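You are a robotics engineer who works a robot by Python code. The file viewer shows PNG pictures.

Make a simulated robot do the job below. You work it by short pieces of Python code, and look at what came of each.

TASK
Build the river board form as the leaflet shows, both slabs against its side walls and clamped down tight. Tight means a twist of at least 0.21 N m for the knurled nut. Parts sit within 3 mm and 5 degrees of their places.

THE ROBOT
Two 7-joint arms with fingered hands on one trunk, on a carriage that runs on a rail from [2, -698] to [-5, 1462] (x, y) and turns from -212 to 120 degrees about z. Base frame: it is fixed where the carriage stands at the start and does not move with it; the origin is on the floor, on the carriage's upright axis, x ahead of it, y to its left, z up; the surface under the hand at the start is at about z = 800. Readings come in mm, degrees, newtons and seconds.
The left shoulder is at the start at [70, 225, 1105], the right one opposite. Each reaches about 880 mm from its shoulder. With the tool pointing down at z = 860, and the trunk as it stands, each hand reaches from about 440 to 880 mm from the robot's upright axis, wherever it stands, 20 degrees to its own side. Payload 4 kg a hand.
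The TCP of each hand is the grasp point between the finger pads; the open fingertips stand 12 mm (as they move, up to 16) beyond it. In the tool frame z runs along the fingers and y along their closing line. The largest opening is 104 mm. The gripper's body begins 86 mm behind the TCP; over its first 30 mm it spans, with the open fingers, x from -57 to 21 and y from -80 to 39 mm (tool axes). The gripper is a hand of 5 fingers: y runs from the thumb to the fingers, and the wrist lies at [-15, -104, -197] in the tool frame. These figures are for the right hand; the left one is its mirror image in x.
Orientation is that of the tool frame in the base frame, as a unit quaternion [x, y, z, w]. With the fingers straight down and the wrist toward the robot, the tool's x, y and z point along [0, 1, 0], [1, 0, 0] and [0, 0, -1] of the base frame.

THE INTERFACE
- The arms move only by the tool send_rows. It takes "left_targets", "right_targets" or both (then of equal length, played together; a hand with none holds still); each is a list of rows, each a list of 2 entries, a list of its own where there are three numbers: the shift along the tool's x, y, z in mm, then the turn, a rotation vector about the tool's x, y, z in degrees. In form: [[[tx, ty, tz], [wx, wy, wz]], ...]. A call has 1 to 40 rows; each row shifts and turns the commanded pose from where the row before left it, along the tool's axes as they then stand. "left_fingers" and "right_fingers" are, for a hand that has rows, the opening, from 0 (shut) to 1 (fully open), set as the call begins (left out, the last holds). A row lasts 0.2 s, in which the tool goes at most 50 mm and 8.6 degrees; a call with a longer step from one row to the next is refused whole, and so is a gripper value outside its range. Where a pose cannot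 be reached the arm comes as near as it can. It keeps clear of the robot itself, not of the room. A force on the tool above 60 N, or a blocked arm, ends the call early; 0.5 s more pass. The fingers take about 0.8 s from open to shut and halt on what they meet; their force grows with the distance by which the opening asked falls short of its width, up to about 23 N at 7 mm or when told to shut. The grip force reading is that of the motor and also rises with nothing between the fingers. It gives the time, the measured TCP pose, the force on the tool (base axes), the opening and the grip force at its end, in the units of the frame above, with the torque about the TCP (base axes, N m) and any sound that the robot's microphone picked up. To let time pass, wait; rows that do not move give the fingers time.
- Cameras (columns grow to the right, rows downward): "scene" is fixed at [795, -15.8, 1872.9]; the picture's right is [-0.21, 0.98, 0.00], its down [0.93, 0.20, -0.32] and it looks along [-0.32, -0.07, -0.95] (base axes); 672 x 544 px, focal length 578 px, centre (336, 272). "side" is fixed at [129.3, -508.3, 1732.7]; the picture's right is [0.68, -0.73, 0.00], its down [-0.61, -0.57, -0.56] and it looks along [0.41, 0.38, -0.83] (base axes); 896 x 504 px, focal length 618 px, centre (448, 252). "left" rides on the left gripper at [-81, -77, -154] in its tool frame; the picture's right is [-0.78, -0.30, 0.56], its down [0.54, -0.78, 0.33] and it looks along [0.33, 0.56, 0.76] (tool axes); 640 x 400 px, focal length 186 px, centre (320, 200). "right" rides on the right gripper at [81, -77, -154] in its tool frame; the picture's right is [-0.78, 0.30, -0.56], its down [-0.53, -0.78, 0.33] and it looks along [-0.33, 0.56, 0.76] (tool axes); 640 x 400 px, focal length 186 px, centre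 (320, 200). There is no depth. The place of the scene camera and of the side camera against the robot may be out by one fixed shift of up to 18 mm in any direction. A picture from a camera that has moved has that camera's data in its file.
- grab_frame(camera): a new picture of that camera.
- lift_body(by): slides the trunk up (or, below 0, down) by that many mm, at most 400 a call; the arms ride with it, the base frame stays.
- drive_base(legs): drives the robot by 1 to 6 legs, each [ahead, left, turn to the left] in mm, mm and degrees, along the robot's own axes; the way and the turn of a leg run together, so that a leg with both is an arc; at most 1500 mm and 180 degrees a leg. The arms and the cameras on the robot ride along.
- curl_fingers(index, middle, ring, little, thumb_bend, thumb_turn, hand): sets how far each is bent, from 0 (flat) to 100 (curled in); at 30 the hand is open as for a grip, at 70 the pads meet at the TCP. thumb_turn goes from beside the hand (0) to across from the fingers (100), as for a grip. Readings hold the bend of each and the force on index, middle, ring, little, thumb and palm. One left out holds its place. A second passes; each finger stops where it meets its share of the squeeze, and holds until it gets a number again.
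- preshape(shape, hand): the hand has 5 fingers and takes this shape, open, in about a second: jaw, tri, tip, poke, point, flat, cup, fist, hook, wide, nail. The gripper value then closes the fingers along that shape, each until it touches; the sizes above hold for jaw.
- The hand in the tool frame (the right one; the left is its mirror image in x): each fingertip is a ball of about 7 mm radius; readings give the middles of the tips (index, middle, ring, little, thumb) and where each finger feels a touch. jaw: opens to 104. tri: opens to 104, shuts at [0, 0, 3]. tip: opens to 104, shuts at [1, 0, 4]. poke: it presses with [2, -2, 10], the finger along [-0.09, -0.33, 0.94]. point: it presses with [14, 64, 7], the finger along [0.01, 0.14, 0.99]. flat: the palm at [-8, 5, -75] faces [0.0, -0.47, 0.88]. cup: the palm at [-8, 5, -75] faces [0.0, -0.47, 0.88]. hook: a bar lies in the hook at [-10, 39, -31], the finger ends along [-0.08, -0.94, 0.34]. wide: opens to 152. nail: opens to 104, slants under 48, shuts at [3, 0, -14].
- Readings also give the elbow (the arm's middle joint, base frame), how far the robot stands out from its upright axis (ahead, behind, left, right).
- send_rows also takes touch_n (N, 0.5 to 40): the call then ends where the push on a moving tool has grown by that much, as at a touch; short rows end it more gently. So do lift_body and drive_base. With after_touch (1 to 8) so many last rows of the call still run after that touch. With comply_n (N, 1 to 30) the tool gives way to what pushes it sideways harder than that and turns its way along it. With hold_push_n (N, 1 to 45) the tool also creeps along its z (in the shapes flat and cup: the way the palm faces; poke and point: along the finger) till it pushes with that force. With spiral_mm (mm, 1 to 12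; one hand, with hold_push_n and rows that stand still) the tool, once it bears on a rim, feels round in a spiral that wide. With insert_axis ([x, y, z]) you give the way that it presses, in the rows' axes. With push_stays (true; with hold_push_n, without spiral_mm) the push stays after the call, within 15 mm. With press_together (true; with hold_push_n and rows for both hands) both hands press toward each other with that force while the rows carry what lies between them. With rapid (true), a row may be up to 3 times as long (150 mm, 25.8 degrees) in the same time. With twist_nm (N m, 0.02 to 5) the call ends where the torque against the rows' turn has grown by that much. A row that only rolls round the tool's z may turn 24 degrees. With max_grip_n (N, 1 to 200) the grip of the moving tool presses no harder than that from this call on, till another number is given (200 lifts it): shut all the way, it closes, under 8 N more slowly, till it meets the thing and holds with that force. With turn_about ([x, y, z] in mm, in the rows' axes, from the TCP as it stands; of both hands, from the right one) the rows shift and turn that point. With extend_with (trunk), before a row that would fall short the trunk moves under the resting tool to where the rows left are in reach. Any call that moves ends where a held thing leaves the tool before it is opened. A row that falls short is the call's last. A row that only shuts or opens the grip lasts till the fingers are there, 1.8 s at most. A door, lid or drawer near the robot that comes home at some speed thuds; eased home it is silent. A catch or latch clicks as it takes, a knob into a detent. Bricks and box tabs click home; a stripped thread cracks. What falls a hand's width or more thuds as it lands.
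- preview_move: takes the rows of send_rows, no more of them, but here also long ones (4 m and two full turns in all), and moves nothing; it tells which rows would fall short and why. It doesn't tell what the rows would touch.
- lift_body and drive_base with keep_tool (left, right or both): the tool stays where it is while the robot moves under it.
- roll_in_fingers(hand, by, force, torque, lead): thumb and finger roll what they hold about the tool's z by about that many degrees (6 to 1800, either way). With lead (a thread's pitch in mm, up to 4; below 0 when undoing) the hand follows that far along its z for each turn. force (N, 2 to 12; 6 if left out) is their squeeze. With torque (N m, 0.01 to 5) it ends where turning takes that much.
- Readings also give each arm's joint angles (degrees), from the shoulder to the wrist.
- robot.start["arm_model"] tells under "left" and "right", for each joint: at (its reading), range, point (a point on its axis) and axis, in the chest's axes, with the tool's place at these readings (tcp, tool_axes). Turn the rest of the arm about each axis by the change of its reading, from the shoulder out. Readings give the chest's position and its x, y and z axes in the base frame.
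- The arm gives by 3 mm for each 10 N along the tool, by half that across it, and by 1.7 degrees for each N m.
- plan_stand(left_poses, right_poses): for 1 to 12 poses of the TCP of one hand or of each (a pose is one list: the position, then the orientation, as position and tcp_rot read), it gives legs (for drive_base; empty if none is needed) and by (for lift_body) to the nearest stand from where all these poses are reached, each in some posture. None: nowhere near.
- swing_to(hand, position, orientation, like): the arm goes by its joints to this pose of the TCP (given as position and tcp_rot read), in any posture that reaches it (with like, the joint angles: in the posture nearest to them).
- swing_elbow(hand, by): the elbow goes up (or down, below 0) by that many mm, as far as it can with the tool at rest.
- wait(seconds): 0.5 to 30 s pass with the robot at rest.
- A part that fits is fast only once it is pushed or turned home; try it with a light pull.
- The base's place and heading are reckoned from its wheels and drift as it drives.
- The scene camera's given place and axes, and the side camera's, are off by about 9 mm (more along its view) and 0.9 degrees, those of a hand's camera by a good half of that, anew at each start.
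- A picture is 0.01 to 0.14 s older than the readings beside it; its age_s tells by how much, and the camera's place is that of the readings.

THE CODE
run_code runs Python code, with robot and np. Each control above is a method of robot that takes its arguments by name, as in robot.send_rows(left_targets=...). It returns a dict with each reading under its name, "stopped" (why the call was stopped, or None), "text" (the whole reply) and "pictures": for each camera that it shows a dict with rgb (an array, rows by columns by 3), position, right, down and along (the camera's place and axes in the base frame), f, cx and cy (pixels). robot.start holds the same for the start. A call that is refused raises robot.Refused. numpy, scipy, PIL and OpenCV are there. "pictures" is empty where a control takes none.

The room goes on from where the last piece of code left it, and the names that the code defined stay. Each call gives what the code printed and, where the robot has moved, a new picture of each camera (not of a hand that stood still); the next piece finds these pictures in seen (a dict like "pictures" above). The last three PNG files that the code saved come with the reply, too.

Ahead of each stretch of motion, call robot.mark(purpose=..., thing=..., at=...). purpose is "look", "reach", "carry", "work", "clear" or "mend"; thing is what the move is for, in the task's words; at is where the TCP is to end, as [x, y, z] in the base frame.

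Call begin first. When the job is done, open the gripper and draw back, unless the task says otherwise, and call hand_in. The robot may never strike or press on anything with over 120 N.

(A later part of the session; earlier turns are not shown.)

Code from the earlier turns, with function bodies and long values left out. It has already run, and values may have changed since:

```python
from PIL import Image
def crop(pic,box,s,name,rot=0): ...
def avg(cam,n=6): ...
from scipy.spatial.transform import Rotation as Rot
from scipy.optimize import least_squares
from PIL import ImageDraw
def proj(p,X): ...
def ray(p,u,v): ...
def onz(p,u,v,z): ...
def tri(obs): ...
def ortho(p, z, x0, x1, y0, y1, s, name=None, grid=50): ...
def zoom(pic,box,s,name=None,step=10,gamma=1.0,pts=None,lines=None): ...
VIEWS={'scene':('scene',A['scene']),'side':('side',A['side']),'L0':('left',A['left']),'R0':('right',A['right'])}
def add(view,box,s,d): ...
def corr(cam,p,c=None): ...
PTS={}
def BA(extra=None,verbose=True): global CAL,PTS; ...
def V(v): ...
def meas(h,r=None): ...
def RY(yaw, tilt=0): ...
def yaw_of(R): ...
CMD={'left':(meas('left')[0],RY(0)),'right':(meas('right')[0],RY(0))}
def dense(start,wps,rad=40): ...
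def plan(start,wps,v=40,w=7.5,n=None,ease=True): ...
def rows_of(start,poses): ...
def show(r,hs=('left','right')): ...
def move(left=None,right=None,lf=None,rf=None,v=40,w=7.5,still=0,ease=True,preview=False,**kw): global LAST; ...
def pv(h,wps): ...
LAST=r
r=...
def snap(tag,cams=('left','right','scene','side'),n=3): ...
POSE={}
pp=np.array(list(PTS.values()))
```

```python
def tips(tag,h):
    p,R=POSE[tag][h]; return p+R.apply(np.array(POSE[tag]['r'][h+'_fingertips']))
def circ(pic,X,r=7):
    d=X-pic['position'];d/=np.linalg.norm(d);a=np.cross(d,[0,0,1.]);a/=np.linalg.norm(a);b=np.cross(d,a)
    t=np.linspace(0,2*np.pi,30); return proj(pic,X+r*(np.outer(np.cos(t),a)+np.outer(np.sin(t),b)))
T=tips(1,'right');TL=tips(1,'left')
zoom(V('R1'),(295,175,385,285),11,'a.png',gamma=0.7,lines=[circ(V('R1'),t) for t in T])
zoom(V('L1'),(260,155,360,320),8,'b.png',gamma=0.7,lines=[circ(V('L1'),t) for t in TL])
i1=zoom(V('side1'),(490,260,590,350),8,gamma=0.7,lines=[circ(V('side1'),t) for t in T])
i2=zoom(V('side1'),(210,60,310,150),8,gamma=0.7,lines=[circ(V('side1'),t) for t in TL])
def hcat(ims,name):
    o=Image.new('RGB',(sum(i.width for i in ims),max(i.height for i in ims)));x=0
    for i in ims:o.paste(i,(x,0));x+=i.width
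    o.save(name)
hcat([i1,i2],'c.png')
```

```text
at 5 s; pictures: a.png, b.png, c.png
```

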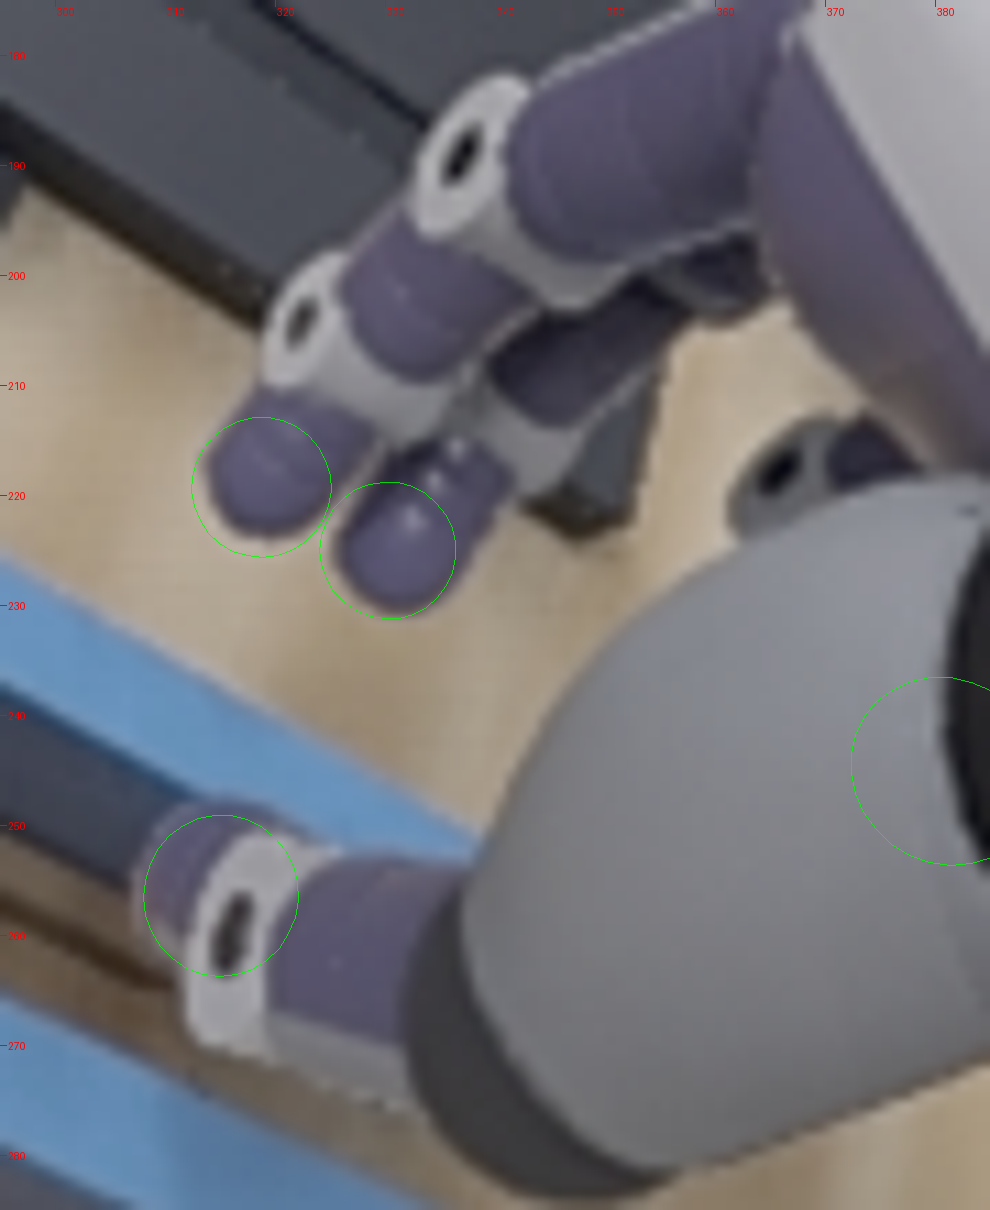

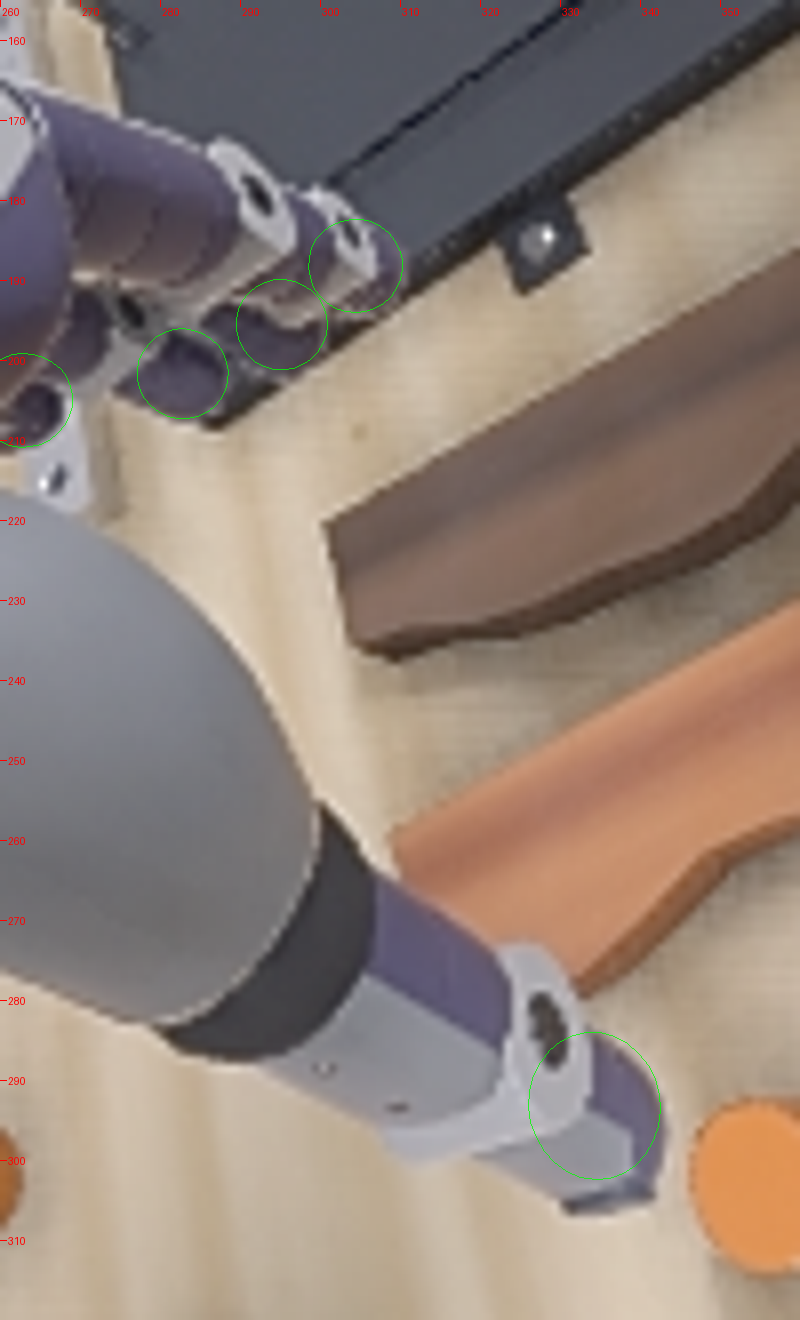

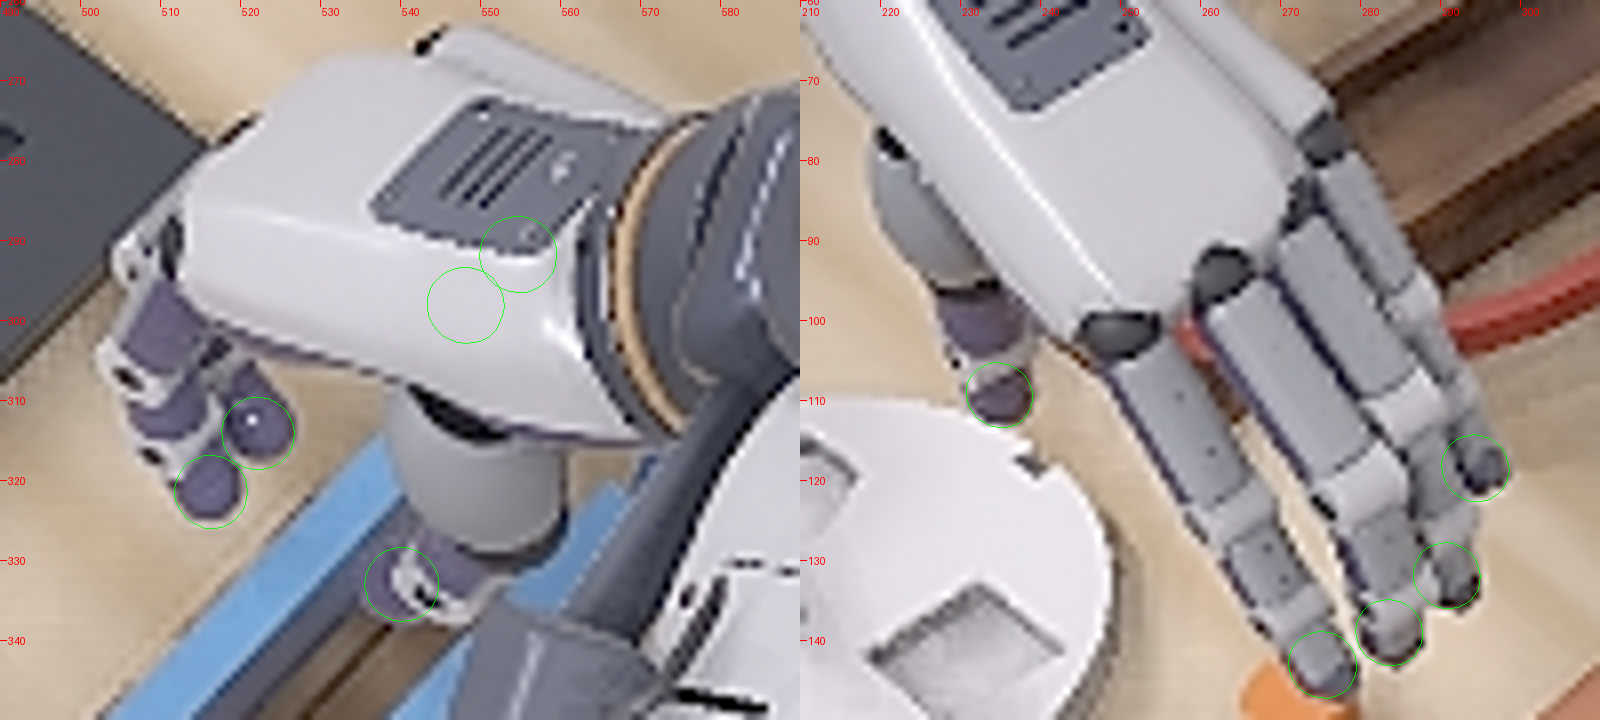

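```python
def off(h): return CMD[h][0]-meas(h)[0]
def grip(h,val,n=1,**kw):
    global LAST
    r=robot.send_rows(**{h+'_targets':[[[0,0,0],[0,0,0]]]*n,h+'_fingers':val},**kw); LAST=r; show(r,[h]); print(r[h+'_fingertips']); return r
robot.mark(purpose='reach',thing='first blue end wall',at=[515,-316,848])
o=off('right')
r=move(right=[(np.array([515,-315.8,872])+o,RY(89.9),6),(np.array([515,-315.8,848])+o,RY(89.9))],rf=0.2,v=10,touch_n=4)
if not r['stopped']: r=grip('right',0.0)
```

```text
t 7.0 stopped: None
right [ 515.3 -313.1  848.7] yaw 90.00 z [0.11 0.23] F [0.2, 0.0, -0.2] T [0.02, -0.01, -0.01] w 20.4 ff [0.0, 0.0, 0.0, 0.0, 0.0, 0.0] | cmd-meas [ 0.4 -1.4  0. ]
  > right joints allow a turn about the tool's z of: [210.0, -120.0]
t 8.2 stopped: None
right [ 515.3 -313.3  848.2] yaw 90.00 z [0.11 0.11] F [-1.1, 0.3, -0.8] T [0.02, 0.04, 0.0] w 6.4 ff [10.2, 11.1, 0.0, 0.1, 21.3, 0.1] | cmd-meas [ 0.4 -1.2  0.5]
  > right joints allow a turn about the tool's z of: [210.0, -120.0]
[[8.6, 11.5, 3.4], [-7.6, 10.4, 4.8], [-24.3, -7.4, -60.3], [-35.9, -7.5, -65.9], [-0.3, -10.0, 3.1]]
at 8 s; pictures: scene, right, side
```

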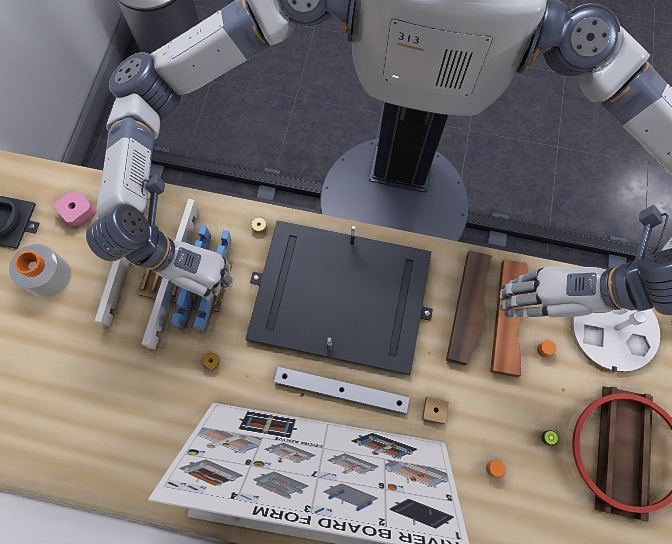

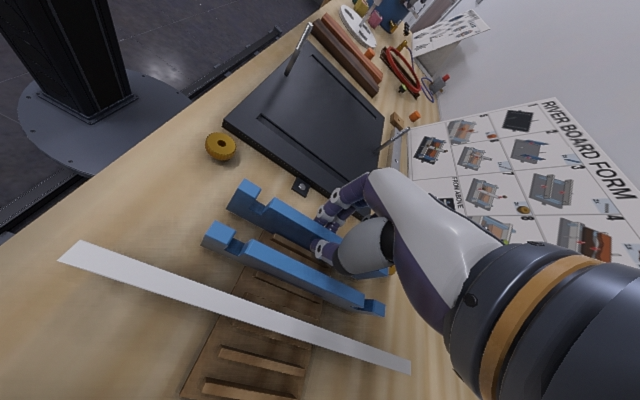

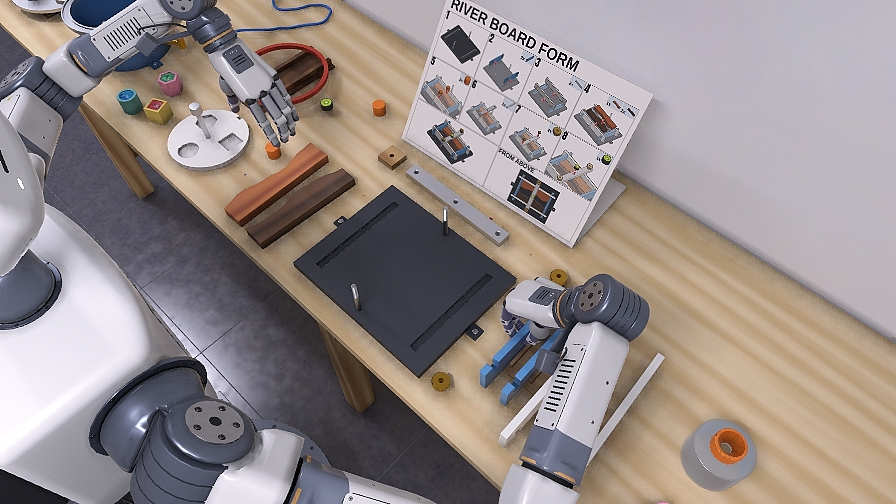

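```python
from scipy.ndimage import map_coordinates, gaussian_filter
def prism_xz(prof,t):
    E=[];n=len(prof)
    for i in range(n):
        (a,b),(c,d)=prof[i],prof[(i+1)%n]
        for y in(-t/2,t/2): E.append([[a,y,b],[c,y,d]])
        E.append([[a,-t/2,b],[a,t/2,b]])
    return E
def prism_xy(prof,z0,z1,vert=None):
    E=[];n=len(prof)
    for i in range(n):
        (a,b),(c,d)=prof[i],prof[(i+1)%n]
        for z in(z0,z1): E.append([[a,b,z],[c,d,z]])
        if vert is None or i in vert: E.append([[a,b,z0],[a,b,z1]])
    return E
def rect(cx,cy,a,b): return [(cx-a/2,cy-b/2),(cx+a/2,cy-b/2),(cx+a/2,cy+b/2),(cx-a/2,cy+b/2)]
# local origin of walls: middle of top face
def g_blue(d):
    L,t,H,c,w,n=d;l=L/2
    prof=[(-l,-H),(l,-H),(l,0),(c+w/2,0),(c+w/2,-n),(c-w/2,-n),(c-w/2,0),(-c+w/2,0),(-c+w/2,-n),(-c-w/2,-n),(-c-w/2,0),(-l,0)]
    B=[([-l,-t/2,-H],[l,t/2,-n]),([-c+w/2,-t/2,-H],[c-w/2,t/2,0]),([c+w/2,-t/2,-H],[l,t/2,0]),([-l,-t/2,-H],[-c-w/2,t/2,0])]
    return np.array(prism_xz(prof,t)),B
def g_white(d):
    L,t,H,c,w,n=d;E,B=g_blue(d);E=E.copy();E[...,2]=-H-E[...,2]
    return E,[([a[0],a[1],-H-b[2]],[b[0],b[1],-H-a[2]]) for a,b in B]
def g_plate(d):
    a,b,H,gy,gl,gw,gd=d
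    E=prism_xy(rect(0,0,a,b),-H,0)
    for s in(-1,1): E+=prism_xy(rect(0,s*gy,gl,gw),-gd,0)
    B=[([-a/2,-b/2,-H],[a/2,b/2,-gd]),([-a/2,-gy+gw/2,-H],[a/2,gy-gw/2,0]),([-a/2,gy+gw/2,-H],[a/2,b/2,0]),([-a/2,-b/2,-H],[a/2,-gy-gw/2,0]),([gl/2,-b/2,-H],[a/2,b/2,0]),([-a/2,-b/2,-H],[-gl/2,b/2,0])]
    return np.array(E),B
def g_box(d):
    a,b,H=d[:3]; return np.array(prism_xy(rect(0,0,a,b),-H,0)),[([-a/2,-b/2,-H],[a/2,b/2,0])]
DIM={'blue':np.array([190,12,51,70,13.5,25.]),'white':np.array([290,12,46,116,13.5,23.]),'plate':np.array([242,310,14,116,192,14,5.]),'bar':np.array([242,30,14.])}
GEO={'blue':g_blue,'white':g_white,'plate':g_plate,'bar':g_box}
OBJ={'plate':['plate',np.array([485.6,-76,815,0,0,0.])],'b1':['blue',np.array([515,-316,856,0,0,0.])],'b2':['blue',np.array([515,-355.7,856,0,0,0.])],
     'w1':['white',np.array([515.2,-396,852,0,0,0.])],'w2':['white',np.array([491.6,-499.5,846,0,0,2.06])],'bar':['bar',np.array([660.5,-38.5,814.7,0,0,88.85])]}
def RO(q): return Rot.from_euler('xyz',q[3:6],degrees=True)
def capsules(tag):
    C=[];r=POSE[tag]['r']
    for h in('left','right'):
        p,R=POSE[tag][h];m=np.array([-1 if h=='left' else 1,1,1]);T=lambda x:p+R.apply(np.array(x,float)*m)
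        C+=[(T([-15,-104,-197]),np.array(r[h+'_elbow']),58,h,0),(T([-15,-104,-197]),T([-15,-55,-135]),52,h,0),(T([0,-45,-125]),T([2,15,-88]),26,h,0),(T([-33,-45,-125]),T([-35,15,-88]),26,h,0),(T([81,-77,-154]),T([81,-87,-170]),30,h,1),(T([81,-87,-170]),T([0,-100,-190]),16,h,1),(np.array(r[h+'_elbow']),np.array([70,225 if h=='left' else -225,r['chest position'][2]]),62,h,0)]
        tp=np.array(r[h+'_fingertips'])
        for i,t in enumerate(tp):
            tw=p+R.apply(t)
            if i<4:
                k=np.array([t[0]*m[0],t[1]*.55+27,-48+min(0,t[2])*.2]); C+=[(tw,T(k),12,h,0),(T(k),T([k[0],18,-88]),14,h,0)]
            else:
                k=np.array([0,t[1]*.75-22,-45]); C+=[(tw,T(k),13,h,0),(T(k),T([0,-48,-100]),22,h,0)]
    return C
def seg_hit(c,X,a,b,r):
    d=X-c;e=b-a;w=c-a;A_=(d*d).sum(1);B_=d@e;C_=e@e;D_=d@w;E_=e@w
    s=np.clip((B_*E_-C_*D_)/np.maximum(A_*C_-B_*B_,1e-9),0,1);t=np.clip((B_*s+E_)/C_,0,1);s=np.clip((B_*t-D_)/A_,0,1)
    return np.linalg.norm(w+s[:,None]*d-t[:,None]*e,axis=1)<r
def vtag(v):
    t=v.replace('scene','').replace('side','').lstrip('LR'); return int(t) if t else 0
POSE[0]={h:meas(h,robot.start) for h in('left','right')};POSE[0]['r']=robot.start
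def visible(v,pic,X,objs):
    c=pic['position'];ok=np.ones(len(X),bool)
    for k,(g,q) in objs.items():
        Ri=RO(q).inv();cl=Ri.apply(c-q[:3]);d=Ri.apply(X-q[:3])-cl;d[np.abs(d)<1e-9]=1e-9
        for a,b in GEO[g](DIM[g])[1]:
            t1=(np.array(a)+.15-cl)/d;t2=(np.array(b)-.15-cl)/d
            tn=np.minimum(t1,t2).max(1);tf=np.maximum(t1,t2).min(1); ok&=~((tn<tf)&(tn<1)&(tf>0))
    cam=VIEWS[v][0]
    for a,b,r,h,iscam in capsules(vtag(v)):
        if h==cam and iscam: continue
        if h==cam and np.linalg.norm(np.cross(b-a,c-a))/np.linalg.norm(b-a)<r: continue
        ok&=~seg_hit(c,X,a,b,r)
    uv=proj(pic,X);H,W=pic['rgb'].shape[:2]
    return ok&((X-c)@pic['along']>20)&(uv[:,0]>4)&(uv[:,0]<W-4)&(uv[:,1]>4)&(uv[:,1]<H-4)
DV={}
def VC(v,d=None):
    p=V(v); d=DV.get(v) if d is None else d
    return p if d is None else corr(None,p,d)
def wedges(g,q,dim=None):
    E=GEO[g](DIM[g] if dim is None else dim)[0]; return (RO(q).apply(E.reshape(-1,3))+q[:3]).reshape(-1,2,3)
_IM={}
def find(v,k,objs,rng,pic=None):
    pic=pic or VC(v);g,q=objs[k];E=wedges(g,q);I=[];Tt=[]
    for i,(a,b) in enumerate(E):
        if min((a-pic['position'])@pic['along'],(b-pic['position'])@pic['along'])<20: continue
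        L=np.linalg.norm(np.diff(proj(pic,[a,b]),axis=0))
        if L<1.2: continue
        n=max(1,int(min(L,600)/2.5)); m=min(.4,1.5/L) if L>3 else .45
        for t in m+(1-2*m)*(np.arange(n)+.5)/n: I.append(i);Tt.append(t)
    if not I: return None
    I=np.array(I);Tt=np.array(Tt);X=E[I,0]+(E[I,1]-E[I,0])*Tt[:,None]
    ok=visible(v,pic,X,objs);I,Tt,X=I[ok],Tt[ok],X[ok]
    if len(I)==0: return None
    uv=proj(pic,X);d=E[I,1]-E[I,0];d/=np.linalg.norm(d,axis=1)[:,None];tg=proj(pic,X+d*.5)-uv;tg/=np.linalg.norm(tg,axis=1)[:,None];nm=tg[:,::-1]*[1,-1]
    # drop samples with a neighbouring parallel edge closer than 1.8 px
    dd=uv[:,None]-uv[None];dn=np.abs((dd*nm[:,None]).sum(2));dt=np.abs((dd*tg[:,None]).sum(2))
    near=np.where((I[:,None]!=I[None])&(dt<1.6)&(np.abs(tg@tg.T)>.95),dn,99).min(1)
    if v not in _IM: _IM[v]=gaussian_filter(VIEWS[v][1]['rgb'].astype(float),(.5,.5,0))
    im=_IM[v];s=np.arange(-rng-1,rng+1.01,.125)
    Pp=uv[:,None,None]+nm[:,None,None]*s[None,:,None,None]+tg[:,None,None]*np.array([-1,0,1.])[None,None,:,None]-.5
    pr=np.stack([map_coordinates(im[...,c],[Pp[...,1],Pp[...,0]],order=1,mode='nearest').mean(2) for c in range(3)],2)
    G=np.linalg.norm(pr[:,8:]-pr[:,:-8],axis=2);ss=s[4:-4];G=gaussian_filter(G,(0,2))
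    lim=np.minimum(rng,np.maximum(near/2,.8))
    pk=(G[:,1:-1]>=G[:,2:])&(G[:,1:-1]>G[:,:-2])&(np.abs(ss[1:-1])[None]<=lim[:,None])
    sc=np.where(pk,G[:,1:-1]*np.exp(-.5*(ss[1:-1]/rng)**2),0);j=sc.argmax(1)+1;ar=np.arange(len(j));st=G[ar,j]
    de=G[ar,j-1]-2*st+G[ar,j+1];o=ss[j]+.125*.5*(G[ar,j-1]-G[ar,j+1])/np.where(de<-1e-6,de,-1e9)
    ok=(sc.max(1)>5)&(near>1.2)
    w=np.clip(st/30,.3,1)*np.clip(near/3,.4,1)
    return dict(I=I[ok],T=Tt[ok],uv=(uv+nm*o[:,None])[ok],n=nm[ok],w=w[ok],all=uv)
def fit(views,free,dims=(),objs=None,use=None,cams=True,rngs=(3,2,1.5,1.2),sig=None,dsig=2,camsig=(.6,.1),verbose=True):
    objs=objs or OBJ; use=use or list(dict.fromkeys(['plate']+list(free))); sig=sig or {}
    q0={k:objs[k][1].copy() for k in free};d0={g:DIM[g].copy() for g in dims}
    for rng in rngs:
        M={(v,k):find(v,k,objs,rng) for v in views for k in use};M={a:b for a,b in M.items() if b and len(b['I'])}
        base={v:V(v) for v in views}
        x0=np.concatenate([objs[k][1] for k in free]+[DIM[g] for g in dims]+([DV.get(v,np.zeros(6)) for v in views] if cams else []))
        def unpack(x):
            i=0;Q={};D={};C={}
            for k in free:Q[k]=x[i:i+6];i+=6
            for g in dims:D[g]=x[i:i+len(DIM[g])];i+=len(DIM[g])
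            for v in views:
                if cams:C[v]=x[i:i+6];i+=6
                else:C[v]=DV.get(v,np.zeros(6))
            return Q,D,C
        def res(x,parts=False):
            Q,D,C=unpack(x);EE={k:wedges(objs[k][0],Q.get(k,objs[k][1]),D.get(objs[k][0])) for k in use};PC={v:corr(None,base[v],C[v]) for v in views};r={}
            for (v,k),m in M.items():
                E=EE[k];X=E[m['I'],0]+(E[m['I'],1]-E[m['I'],0])*m['T'][:,None];e=((proj(PC[v],X)-m['uv'])*m['n']).sum(1)
                r[v,k]=e if parts else np.sign(e)*np.sqrt(np.log1p((e/.4)**2))*m['w']*.6
            if parts: return r
            pr=[(Q[k]-q0[k])/np.array(sig.get(k,[5,5,5,3,3,3])) for k in free]+[(D[g]-d0[g])/dsig for g in dims]+[C[v]/np.repeat(camsig,3) for v in views]
            return np.concatenate(list(r.values())+pr)
        s=least_squares(res,x0,max_nfev=15,x_scale='jac');Q,D,C=unpack(s.x)
        for k in free:objs[k][1]=Q[k].copy()
        for g in dims:DIM[g]=D[g].copy()
        for v in views:DV[v]=C[v].copy()
    if verbose:
        sd=np.sqrt(np.diag(np.linalg.pinv(s.jac.T@s.jac)))
        for i,k in enumerate(free):print(k,objs[k][1],'+-',sd[6*i:6*i+6])
        for g in dims:print(g,DIM[g])
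        print({f'{v}/{k}':(len(e),round(float(np.median(np.abs(e))),2)) for (v,k),e in res(s.x,True).items()})
        if cams: print({v:DV[v] for v in views})
    return M
def overlay(v,box,s,name=None,objs=None,keys=None,gamma=.75):
    objs=objs or OBJ;pic=VC(v);im=zoom(pic,box,s,gamma=gamma);d=ImageDraw.Draw(im)
    for k in keys or objs:
        E=wedges(*objs[k]);X=np.concatenate([a+(b-a)*np.linspace(0,1,max(3,int(np.linalg.norm(b-a)/1.5)))[:,None] for a,b in E]);X=X[visible(v,pic,X,objs)]
        for u,w in (proj(pic,X)-box[:2])*s if len(X) else []: d.rectangle([u-.5,w-.5,u+.5,w+.5],fill=(255,0,0))
    if name: im.save(name)
    return im
import time;t=time.time()
vs=['scene','side','L0','R0','scene1','side1','L1','R1']
M=fit(vs,list(OBJ),dims=list(DIM),sig={k:[5,5,5,.05,.05,3] for k in OBJ})
print(time.time()-t)
overlay('R1',(70,40,420,370),4,'a.png');overlay('scene',(85,165,440,420),4,'b.png');overlay('side1',(280,150,680,460),4,'c.png');
```

```text
plate [485.48 -75.65 814.88  -0.04  -0.01  -0.1 ] +- [0.39 0.38 0.5  0.04 0.04 0.04]
b1 [ 514.92 -315.91  855.11   -0.     -0.01   -0.05] +- [0.39 0.37 0.49 0.05 0.05 0.08]
b2 [ 514.83 -355.92  855.24   -0.01   -0.01   -0.06] +- [0.39 0.37 0.54 0.05 0.05 0.08]
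w1 [ 514.74 -396.1   850.62   -0.01   -0.01   -0.08] +- [0.42 0.38 0.61 0.05 0.05 0.05]
w2 [ 491.46 -498.98  845.28   -0.     -0.      1.97] +- [0.47 0.44 0.69 0.05 0.05 0.07]
bar [660.54 -38.32 813.91  -0.    -0.01  88.91] +- [0.42 0.44 0.58 0.05 0.05 0.07]
blue [189.44  12.02  48.12  71.04  13.62  22.92]
white [290.35  12.22  44.09 116.08  12.49  22.26]
plate [244.08 310.16  14.22 115.59 192.99  15.34   5.79]
bar [244.24  28.32  14.3 ]
{'scene/plate': (194, 0.19), 'scene/b1': (141, 0.09), 'scene/b2': (142, 0.1), 'scene/w1': (202, 0.07), 'scene/w2': (184, 0.07), 'scene/bar': (43, 0.07), 'side/plate': (508, 0.1), 'side/b1': (20, 0.06), 'side/w2': (22, 0.03), 'side/bar': (95, 0.06), 'L0/plate': (322, 0.11), 'L0/b1': (107, 0.11), 'L0/b2': (53, 0.14), 'L0/w1': (91, 0.08), 'L0/bar': (69, 0.05), 'R0/plate': (393, 0.13), 'R0/b1': (55, 0.15), 'R0/b2': (81, 0.17), 'R0/w1': (135, 0.11), 'R0/w2': (135, 0.06), 'R0/bar': (197, 0.09), 'scene1/plate': (368, 0.17), 'scene1/b1': (90, 0.14), 'scene1/b2': (74, 0.17), 'scene1/w1': (135, 0.07), 'scene1/w2': (64, 0.06), 'scene1/bar': (67, 0.06), 'side1/plate': (533, 0.1), 'side1/b1': (109, 0.12), 'side1/b2': (69, 0.08), 'side1/w1': (3, 0.05), 'side1/w2': (14, 0.03), 'side1/bar': (157, 0.06), 'L1/plate': (226, 0.09), 'L1/b1': (75, 0.3), 'L1/b2': (34, 0.18), 'L1/w1': (75, 0.35), 'L1/w2': (38, 0.35), 'L1/bar': (12, 0.17), 'R1/plate': (354, 0.11), 'R1/b1': (114, 0.07), 'R1/b2': (175, 0.12), 'R1/w1': (248, 0.07), 'R1/bar': (37, 0.22)}
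{'scene': array([ 0.08,  0.08, -0.19,  0.02,  0.01, -0.02]), 'side': array([-0.08, -0.03,  0.24,  0.01, -0.01, -0.01]), 'L0': array([-0.24, -0.14, -0.41, -0.02,  0.01,  0.04]), 'R0': array([ 0.04,  0.38,  0.17,  0.02, -0.06,  0.03]), 'scene1': array([ 0.01,  0.03,  0.14,  0.01,  0.01, -0.01]), 'side1': array([-0.07, -0.09,  0.24,  0.01, -0.01, -0.01]), 'L1': array([ 0.07, -0.03, -0.19,  0.01,  0.04, -0.  ]), 'R1': array([ 0.04,  0.26, -0.12,  0.04,  0.  ,  0.09])}
36.98788285255432
at 8 s; pictures: a.png, b.png, c.png
```

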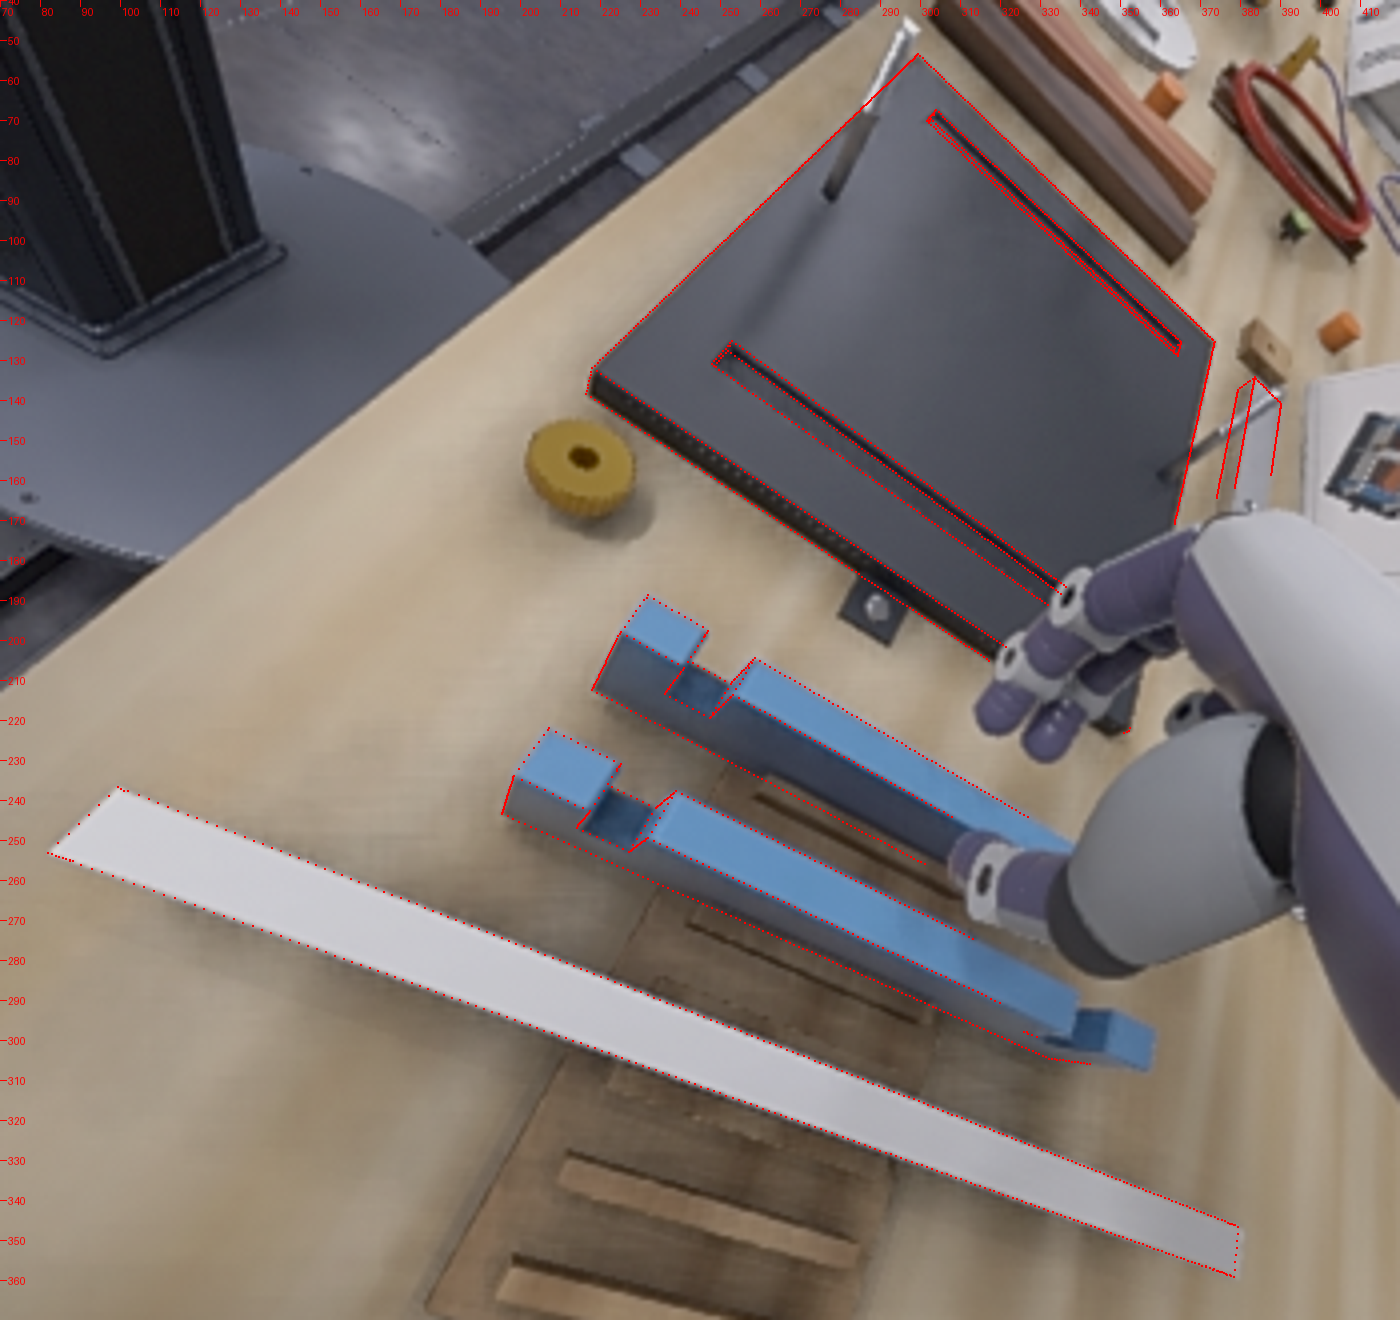

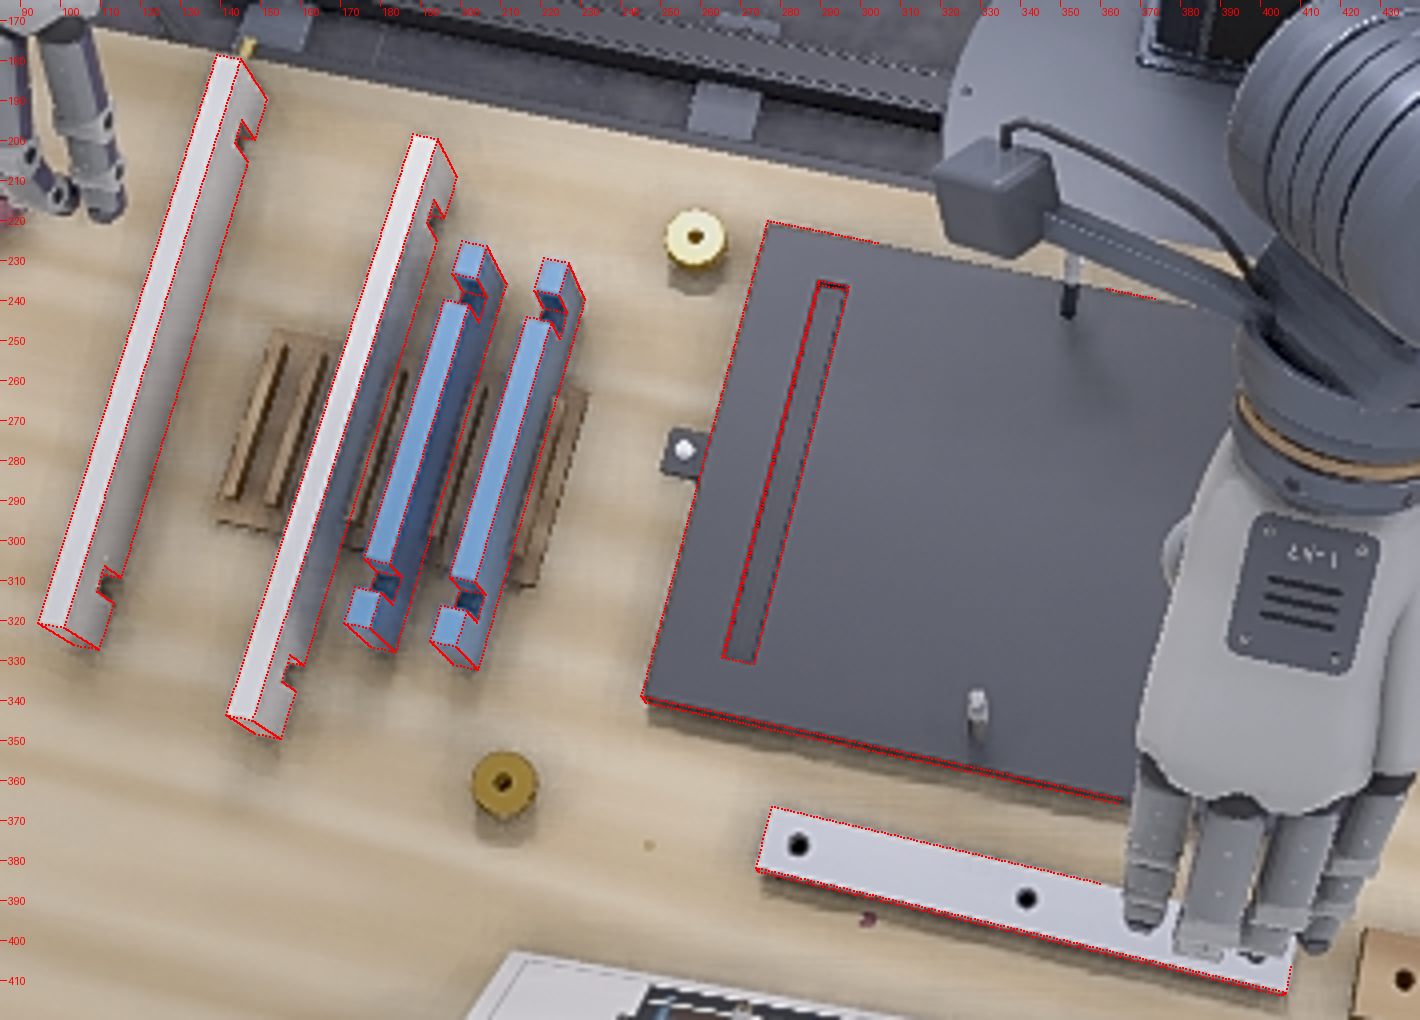

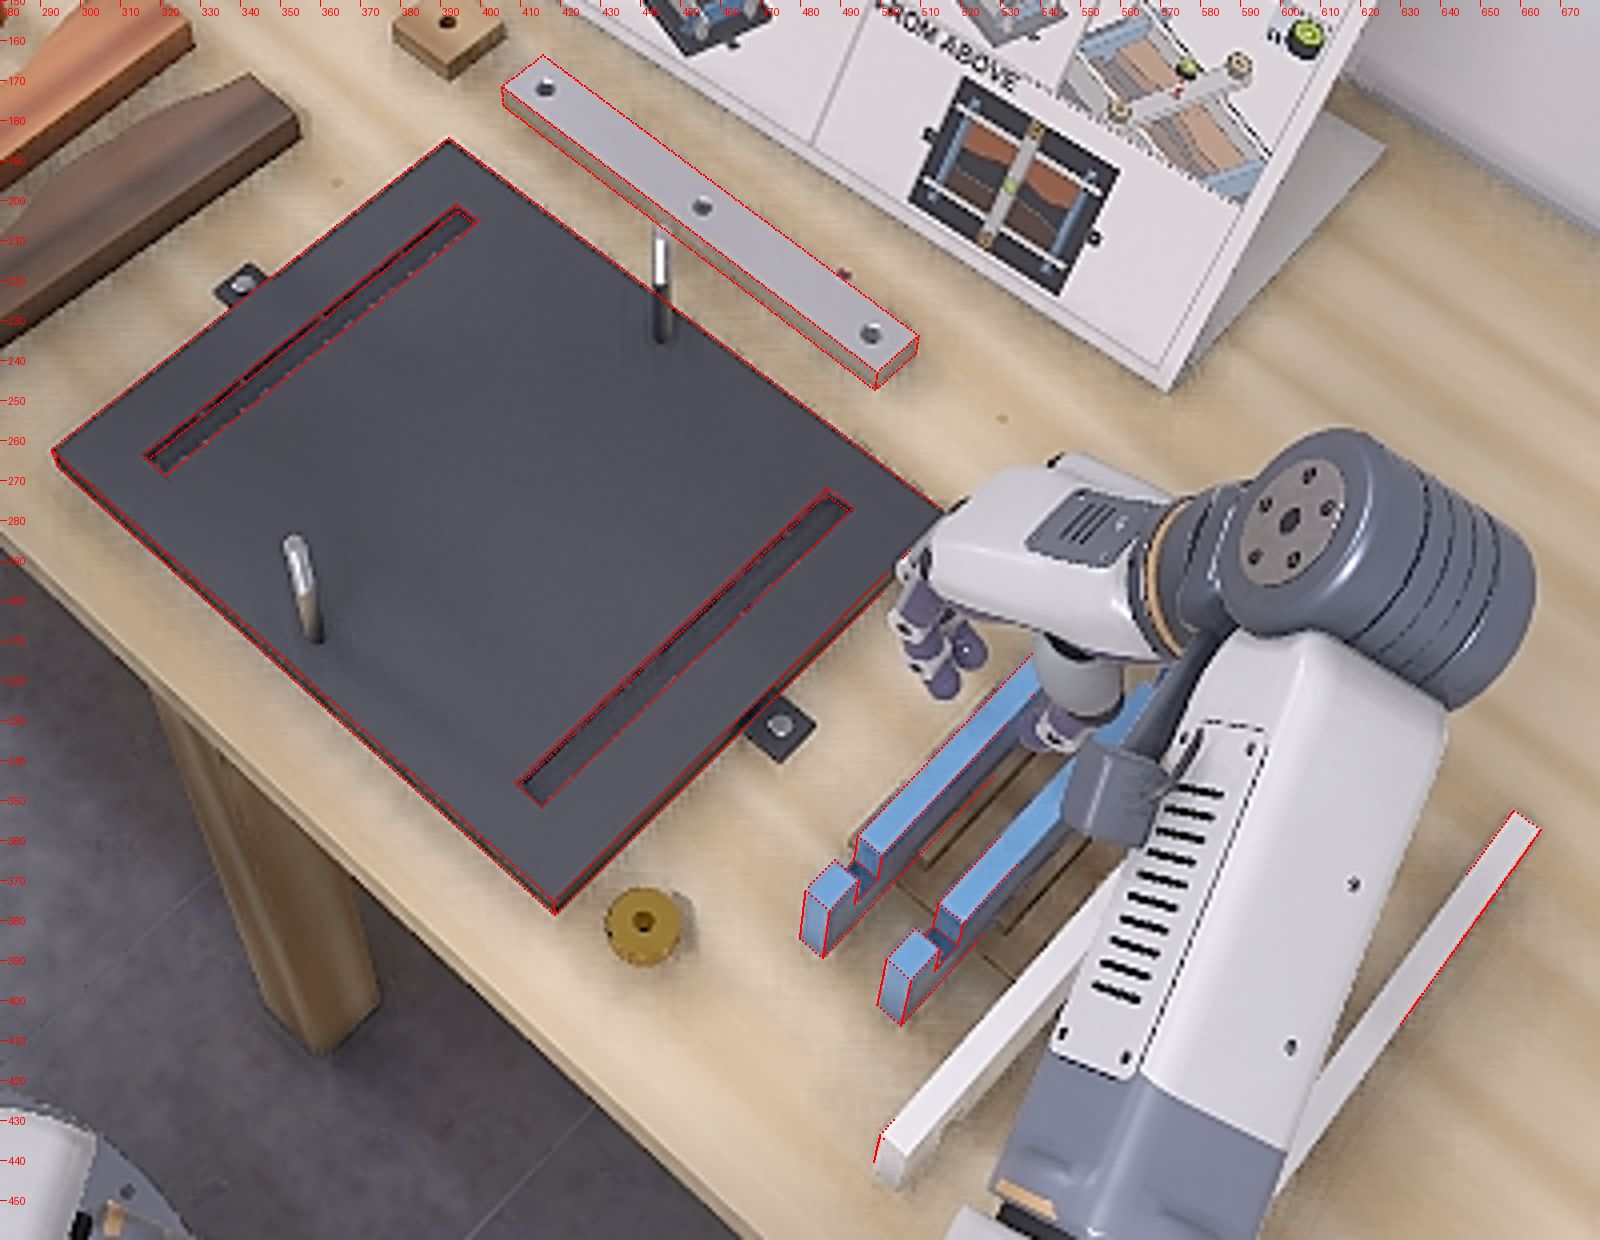

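```python
def Tq(q): return (q[:3].copy(),RO(q))
def inhand(h,k,pose=None):
    p,R=pose or meas(h);q=OBJ[k][1]; return R.inv().apply(q[:3]-p),R.inv()*RO(q)
def carried(h,k,rel):
    p,R=meas(h); OBJ[k][1]=np.concatenate([p+R.apply(rel[0]),(R*rel[1]).as_euler('xyz',degrees=True)])
def tcp_for(rel,q):
    q=np.array(q,float);R=RO(q)*rel[1].inv(); return q[:3]-R.apply(rel[0]),R
def onplate(x,y,z,yaw=0):
    q=OBJ['plate'][1];Rz=Rot.from_euler('z',q[5],degrees=True); return np.concatenate([q[:3]+Rz.apply([x,y,z]),[0,0,q[5]+yaw]])
OBJ['b1'][1][1]=-313.5
rel=inhand('right','b1')
robot.mark(purpose='carry',thing='first blue end wall',at=[486,40,866])
r=move(right=[([515.7,-314.5,915],RY(90),35),([486,-190,950],RY(90),50),([486,40.3,950],RY(90),50),([486,40.3,866],RY(90))])
carried('right','b1',rel);snap(2)
M=fit(['R2','L2','scene2','side2'],['b1'],rngs=(4,3,2,1.2))
print('goal',onplate(0,116,44))
overlay('R2',(170,130,420,330),5,'a.png',keys=['plate','b1']);hcat([overlay('scene2',(350,230,450,390),7,keys=['plate','b1']),overlay('side2',(290,160,420,290),7,keys=['plate','b1'])],'b.png');
```

```text
t 11.9 stopped: None
right [486.   40.5 867.4] yaw 90.00 z [0.   0.11] F [0.1, -0.3, -1.0] T [0.03, 0.0, 0.02] w 4.8 ff [10.4, 12.2, 0.0, 0.0, 22.6, 0.1] | cmd-meas [ 0.  -0.2 -1.4]
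  > right joints allow a turn about the tool's z of: [180.0, -150.0]
b1 [485.84  41.67 872.62  -3.63   0.45  -4.74] +- [0.19 0.2  0.37 0.22 0.29 0.14]
{'R2/plate': (232, 0.05), 'R2/b1': (114, 0.08), 'L2/plate': (159, 0.08), 'L2/b1': (62, 0.26), 'scene2/plate': (236, 0.2), 'scene2/b1': (64, 0.14), 'side2/plate': (232, 0.11), 'side2/b1': (67, 0.11)}
{'R2': array([0.72, 0.79, 1.88, 0.09, 0.07, 0.05]), 'L2': array([ 0.17, -0.01,  0.  ,  0.02,  0.03, -0.03]), 'scene2': array([ 0.05, -0.02,  0.17,  0.01,  0.02, -0.04]), 'side2': array([-0.05, -0.02,  0.13,  0.01, -0.01, -0.03])}
goal [485.67  40.35 858.88   0.     0.    -0.1 ]
at 12 s; pictures: scene, right, side, a.png, b.png
```

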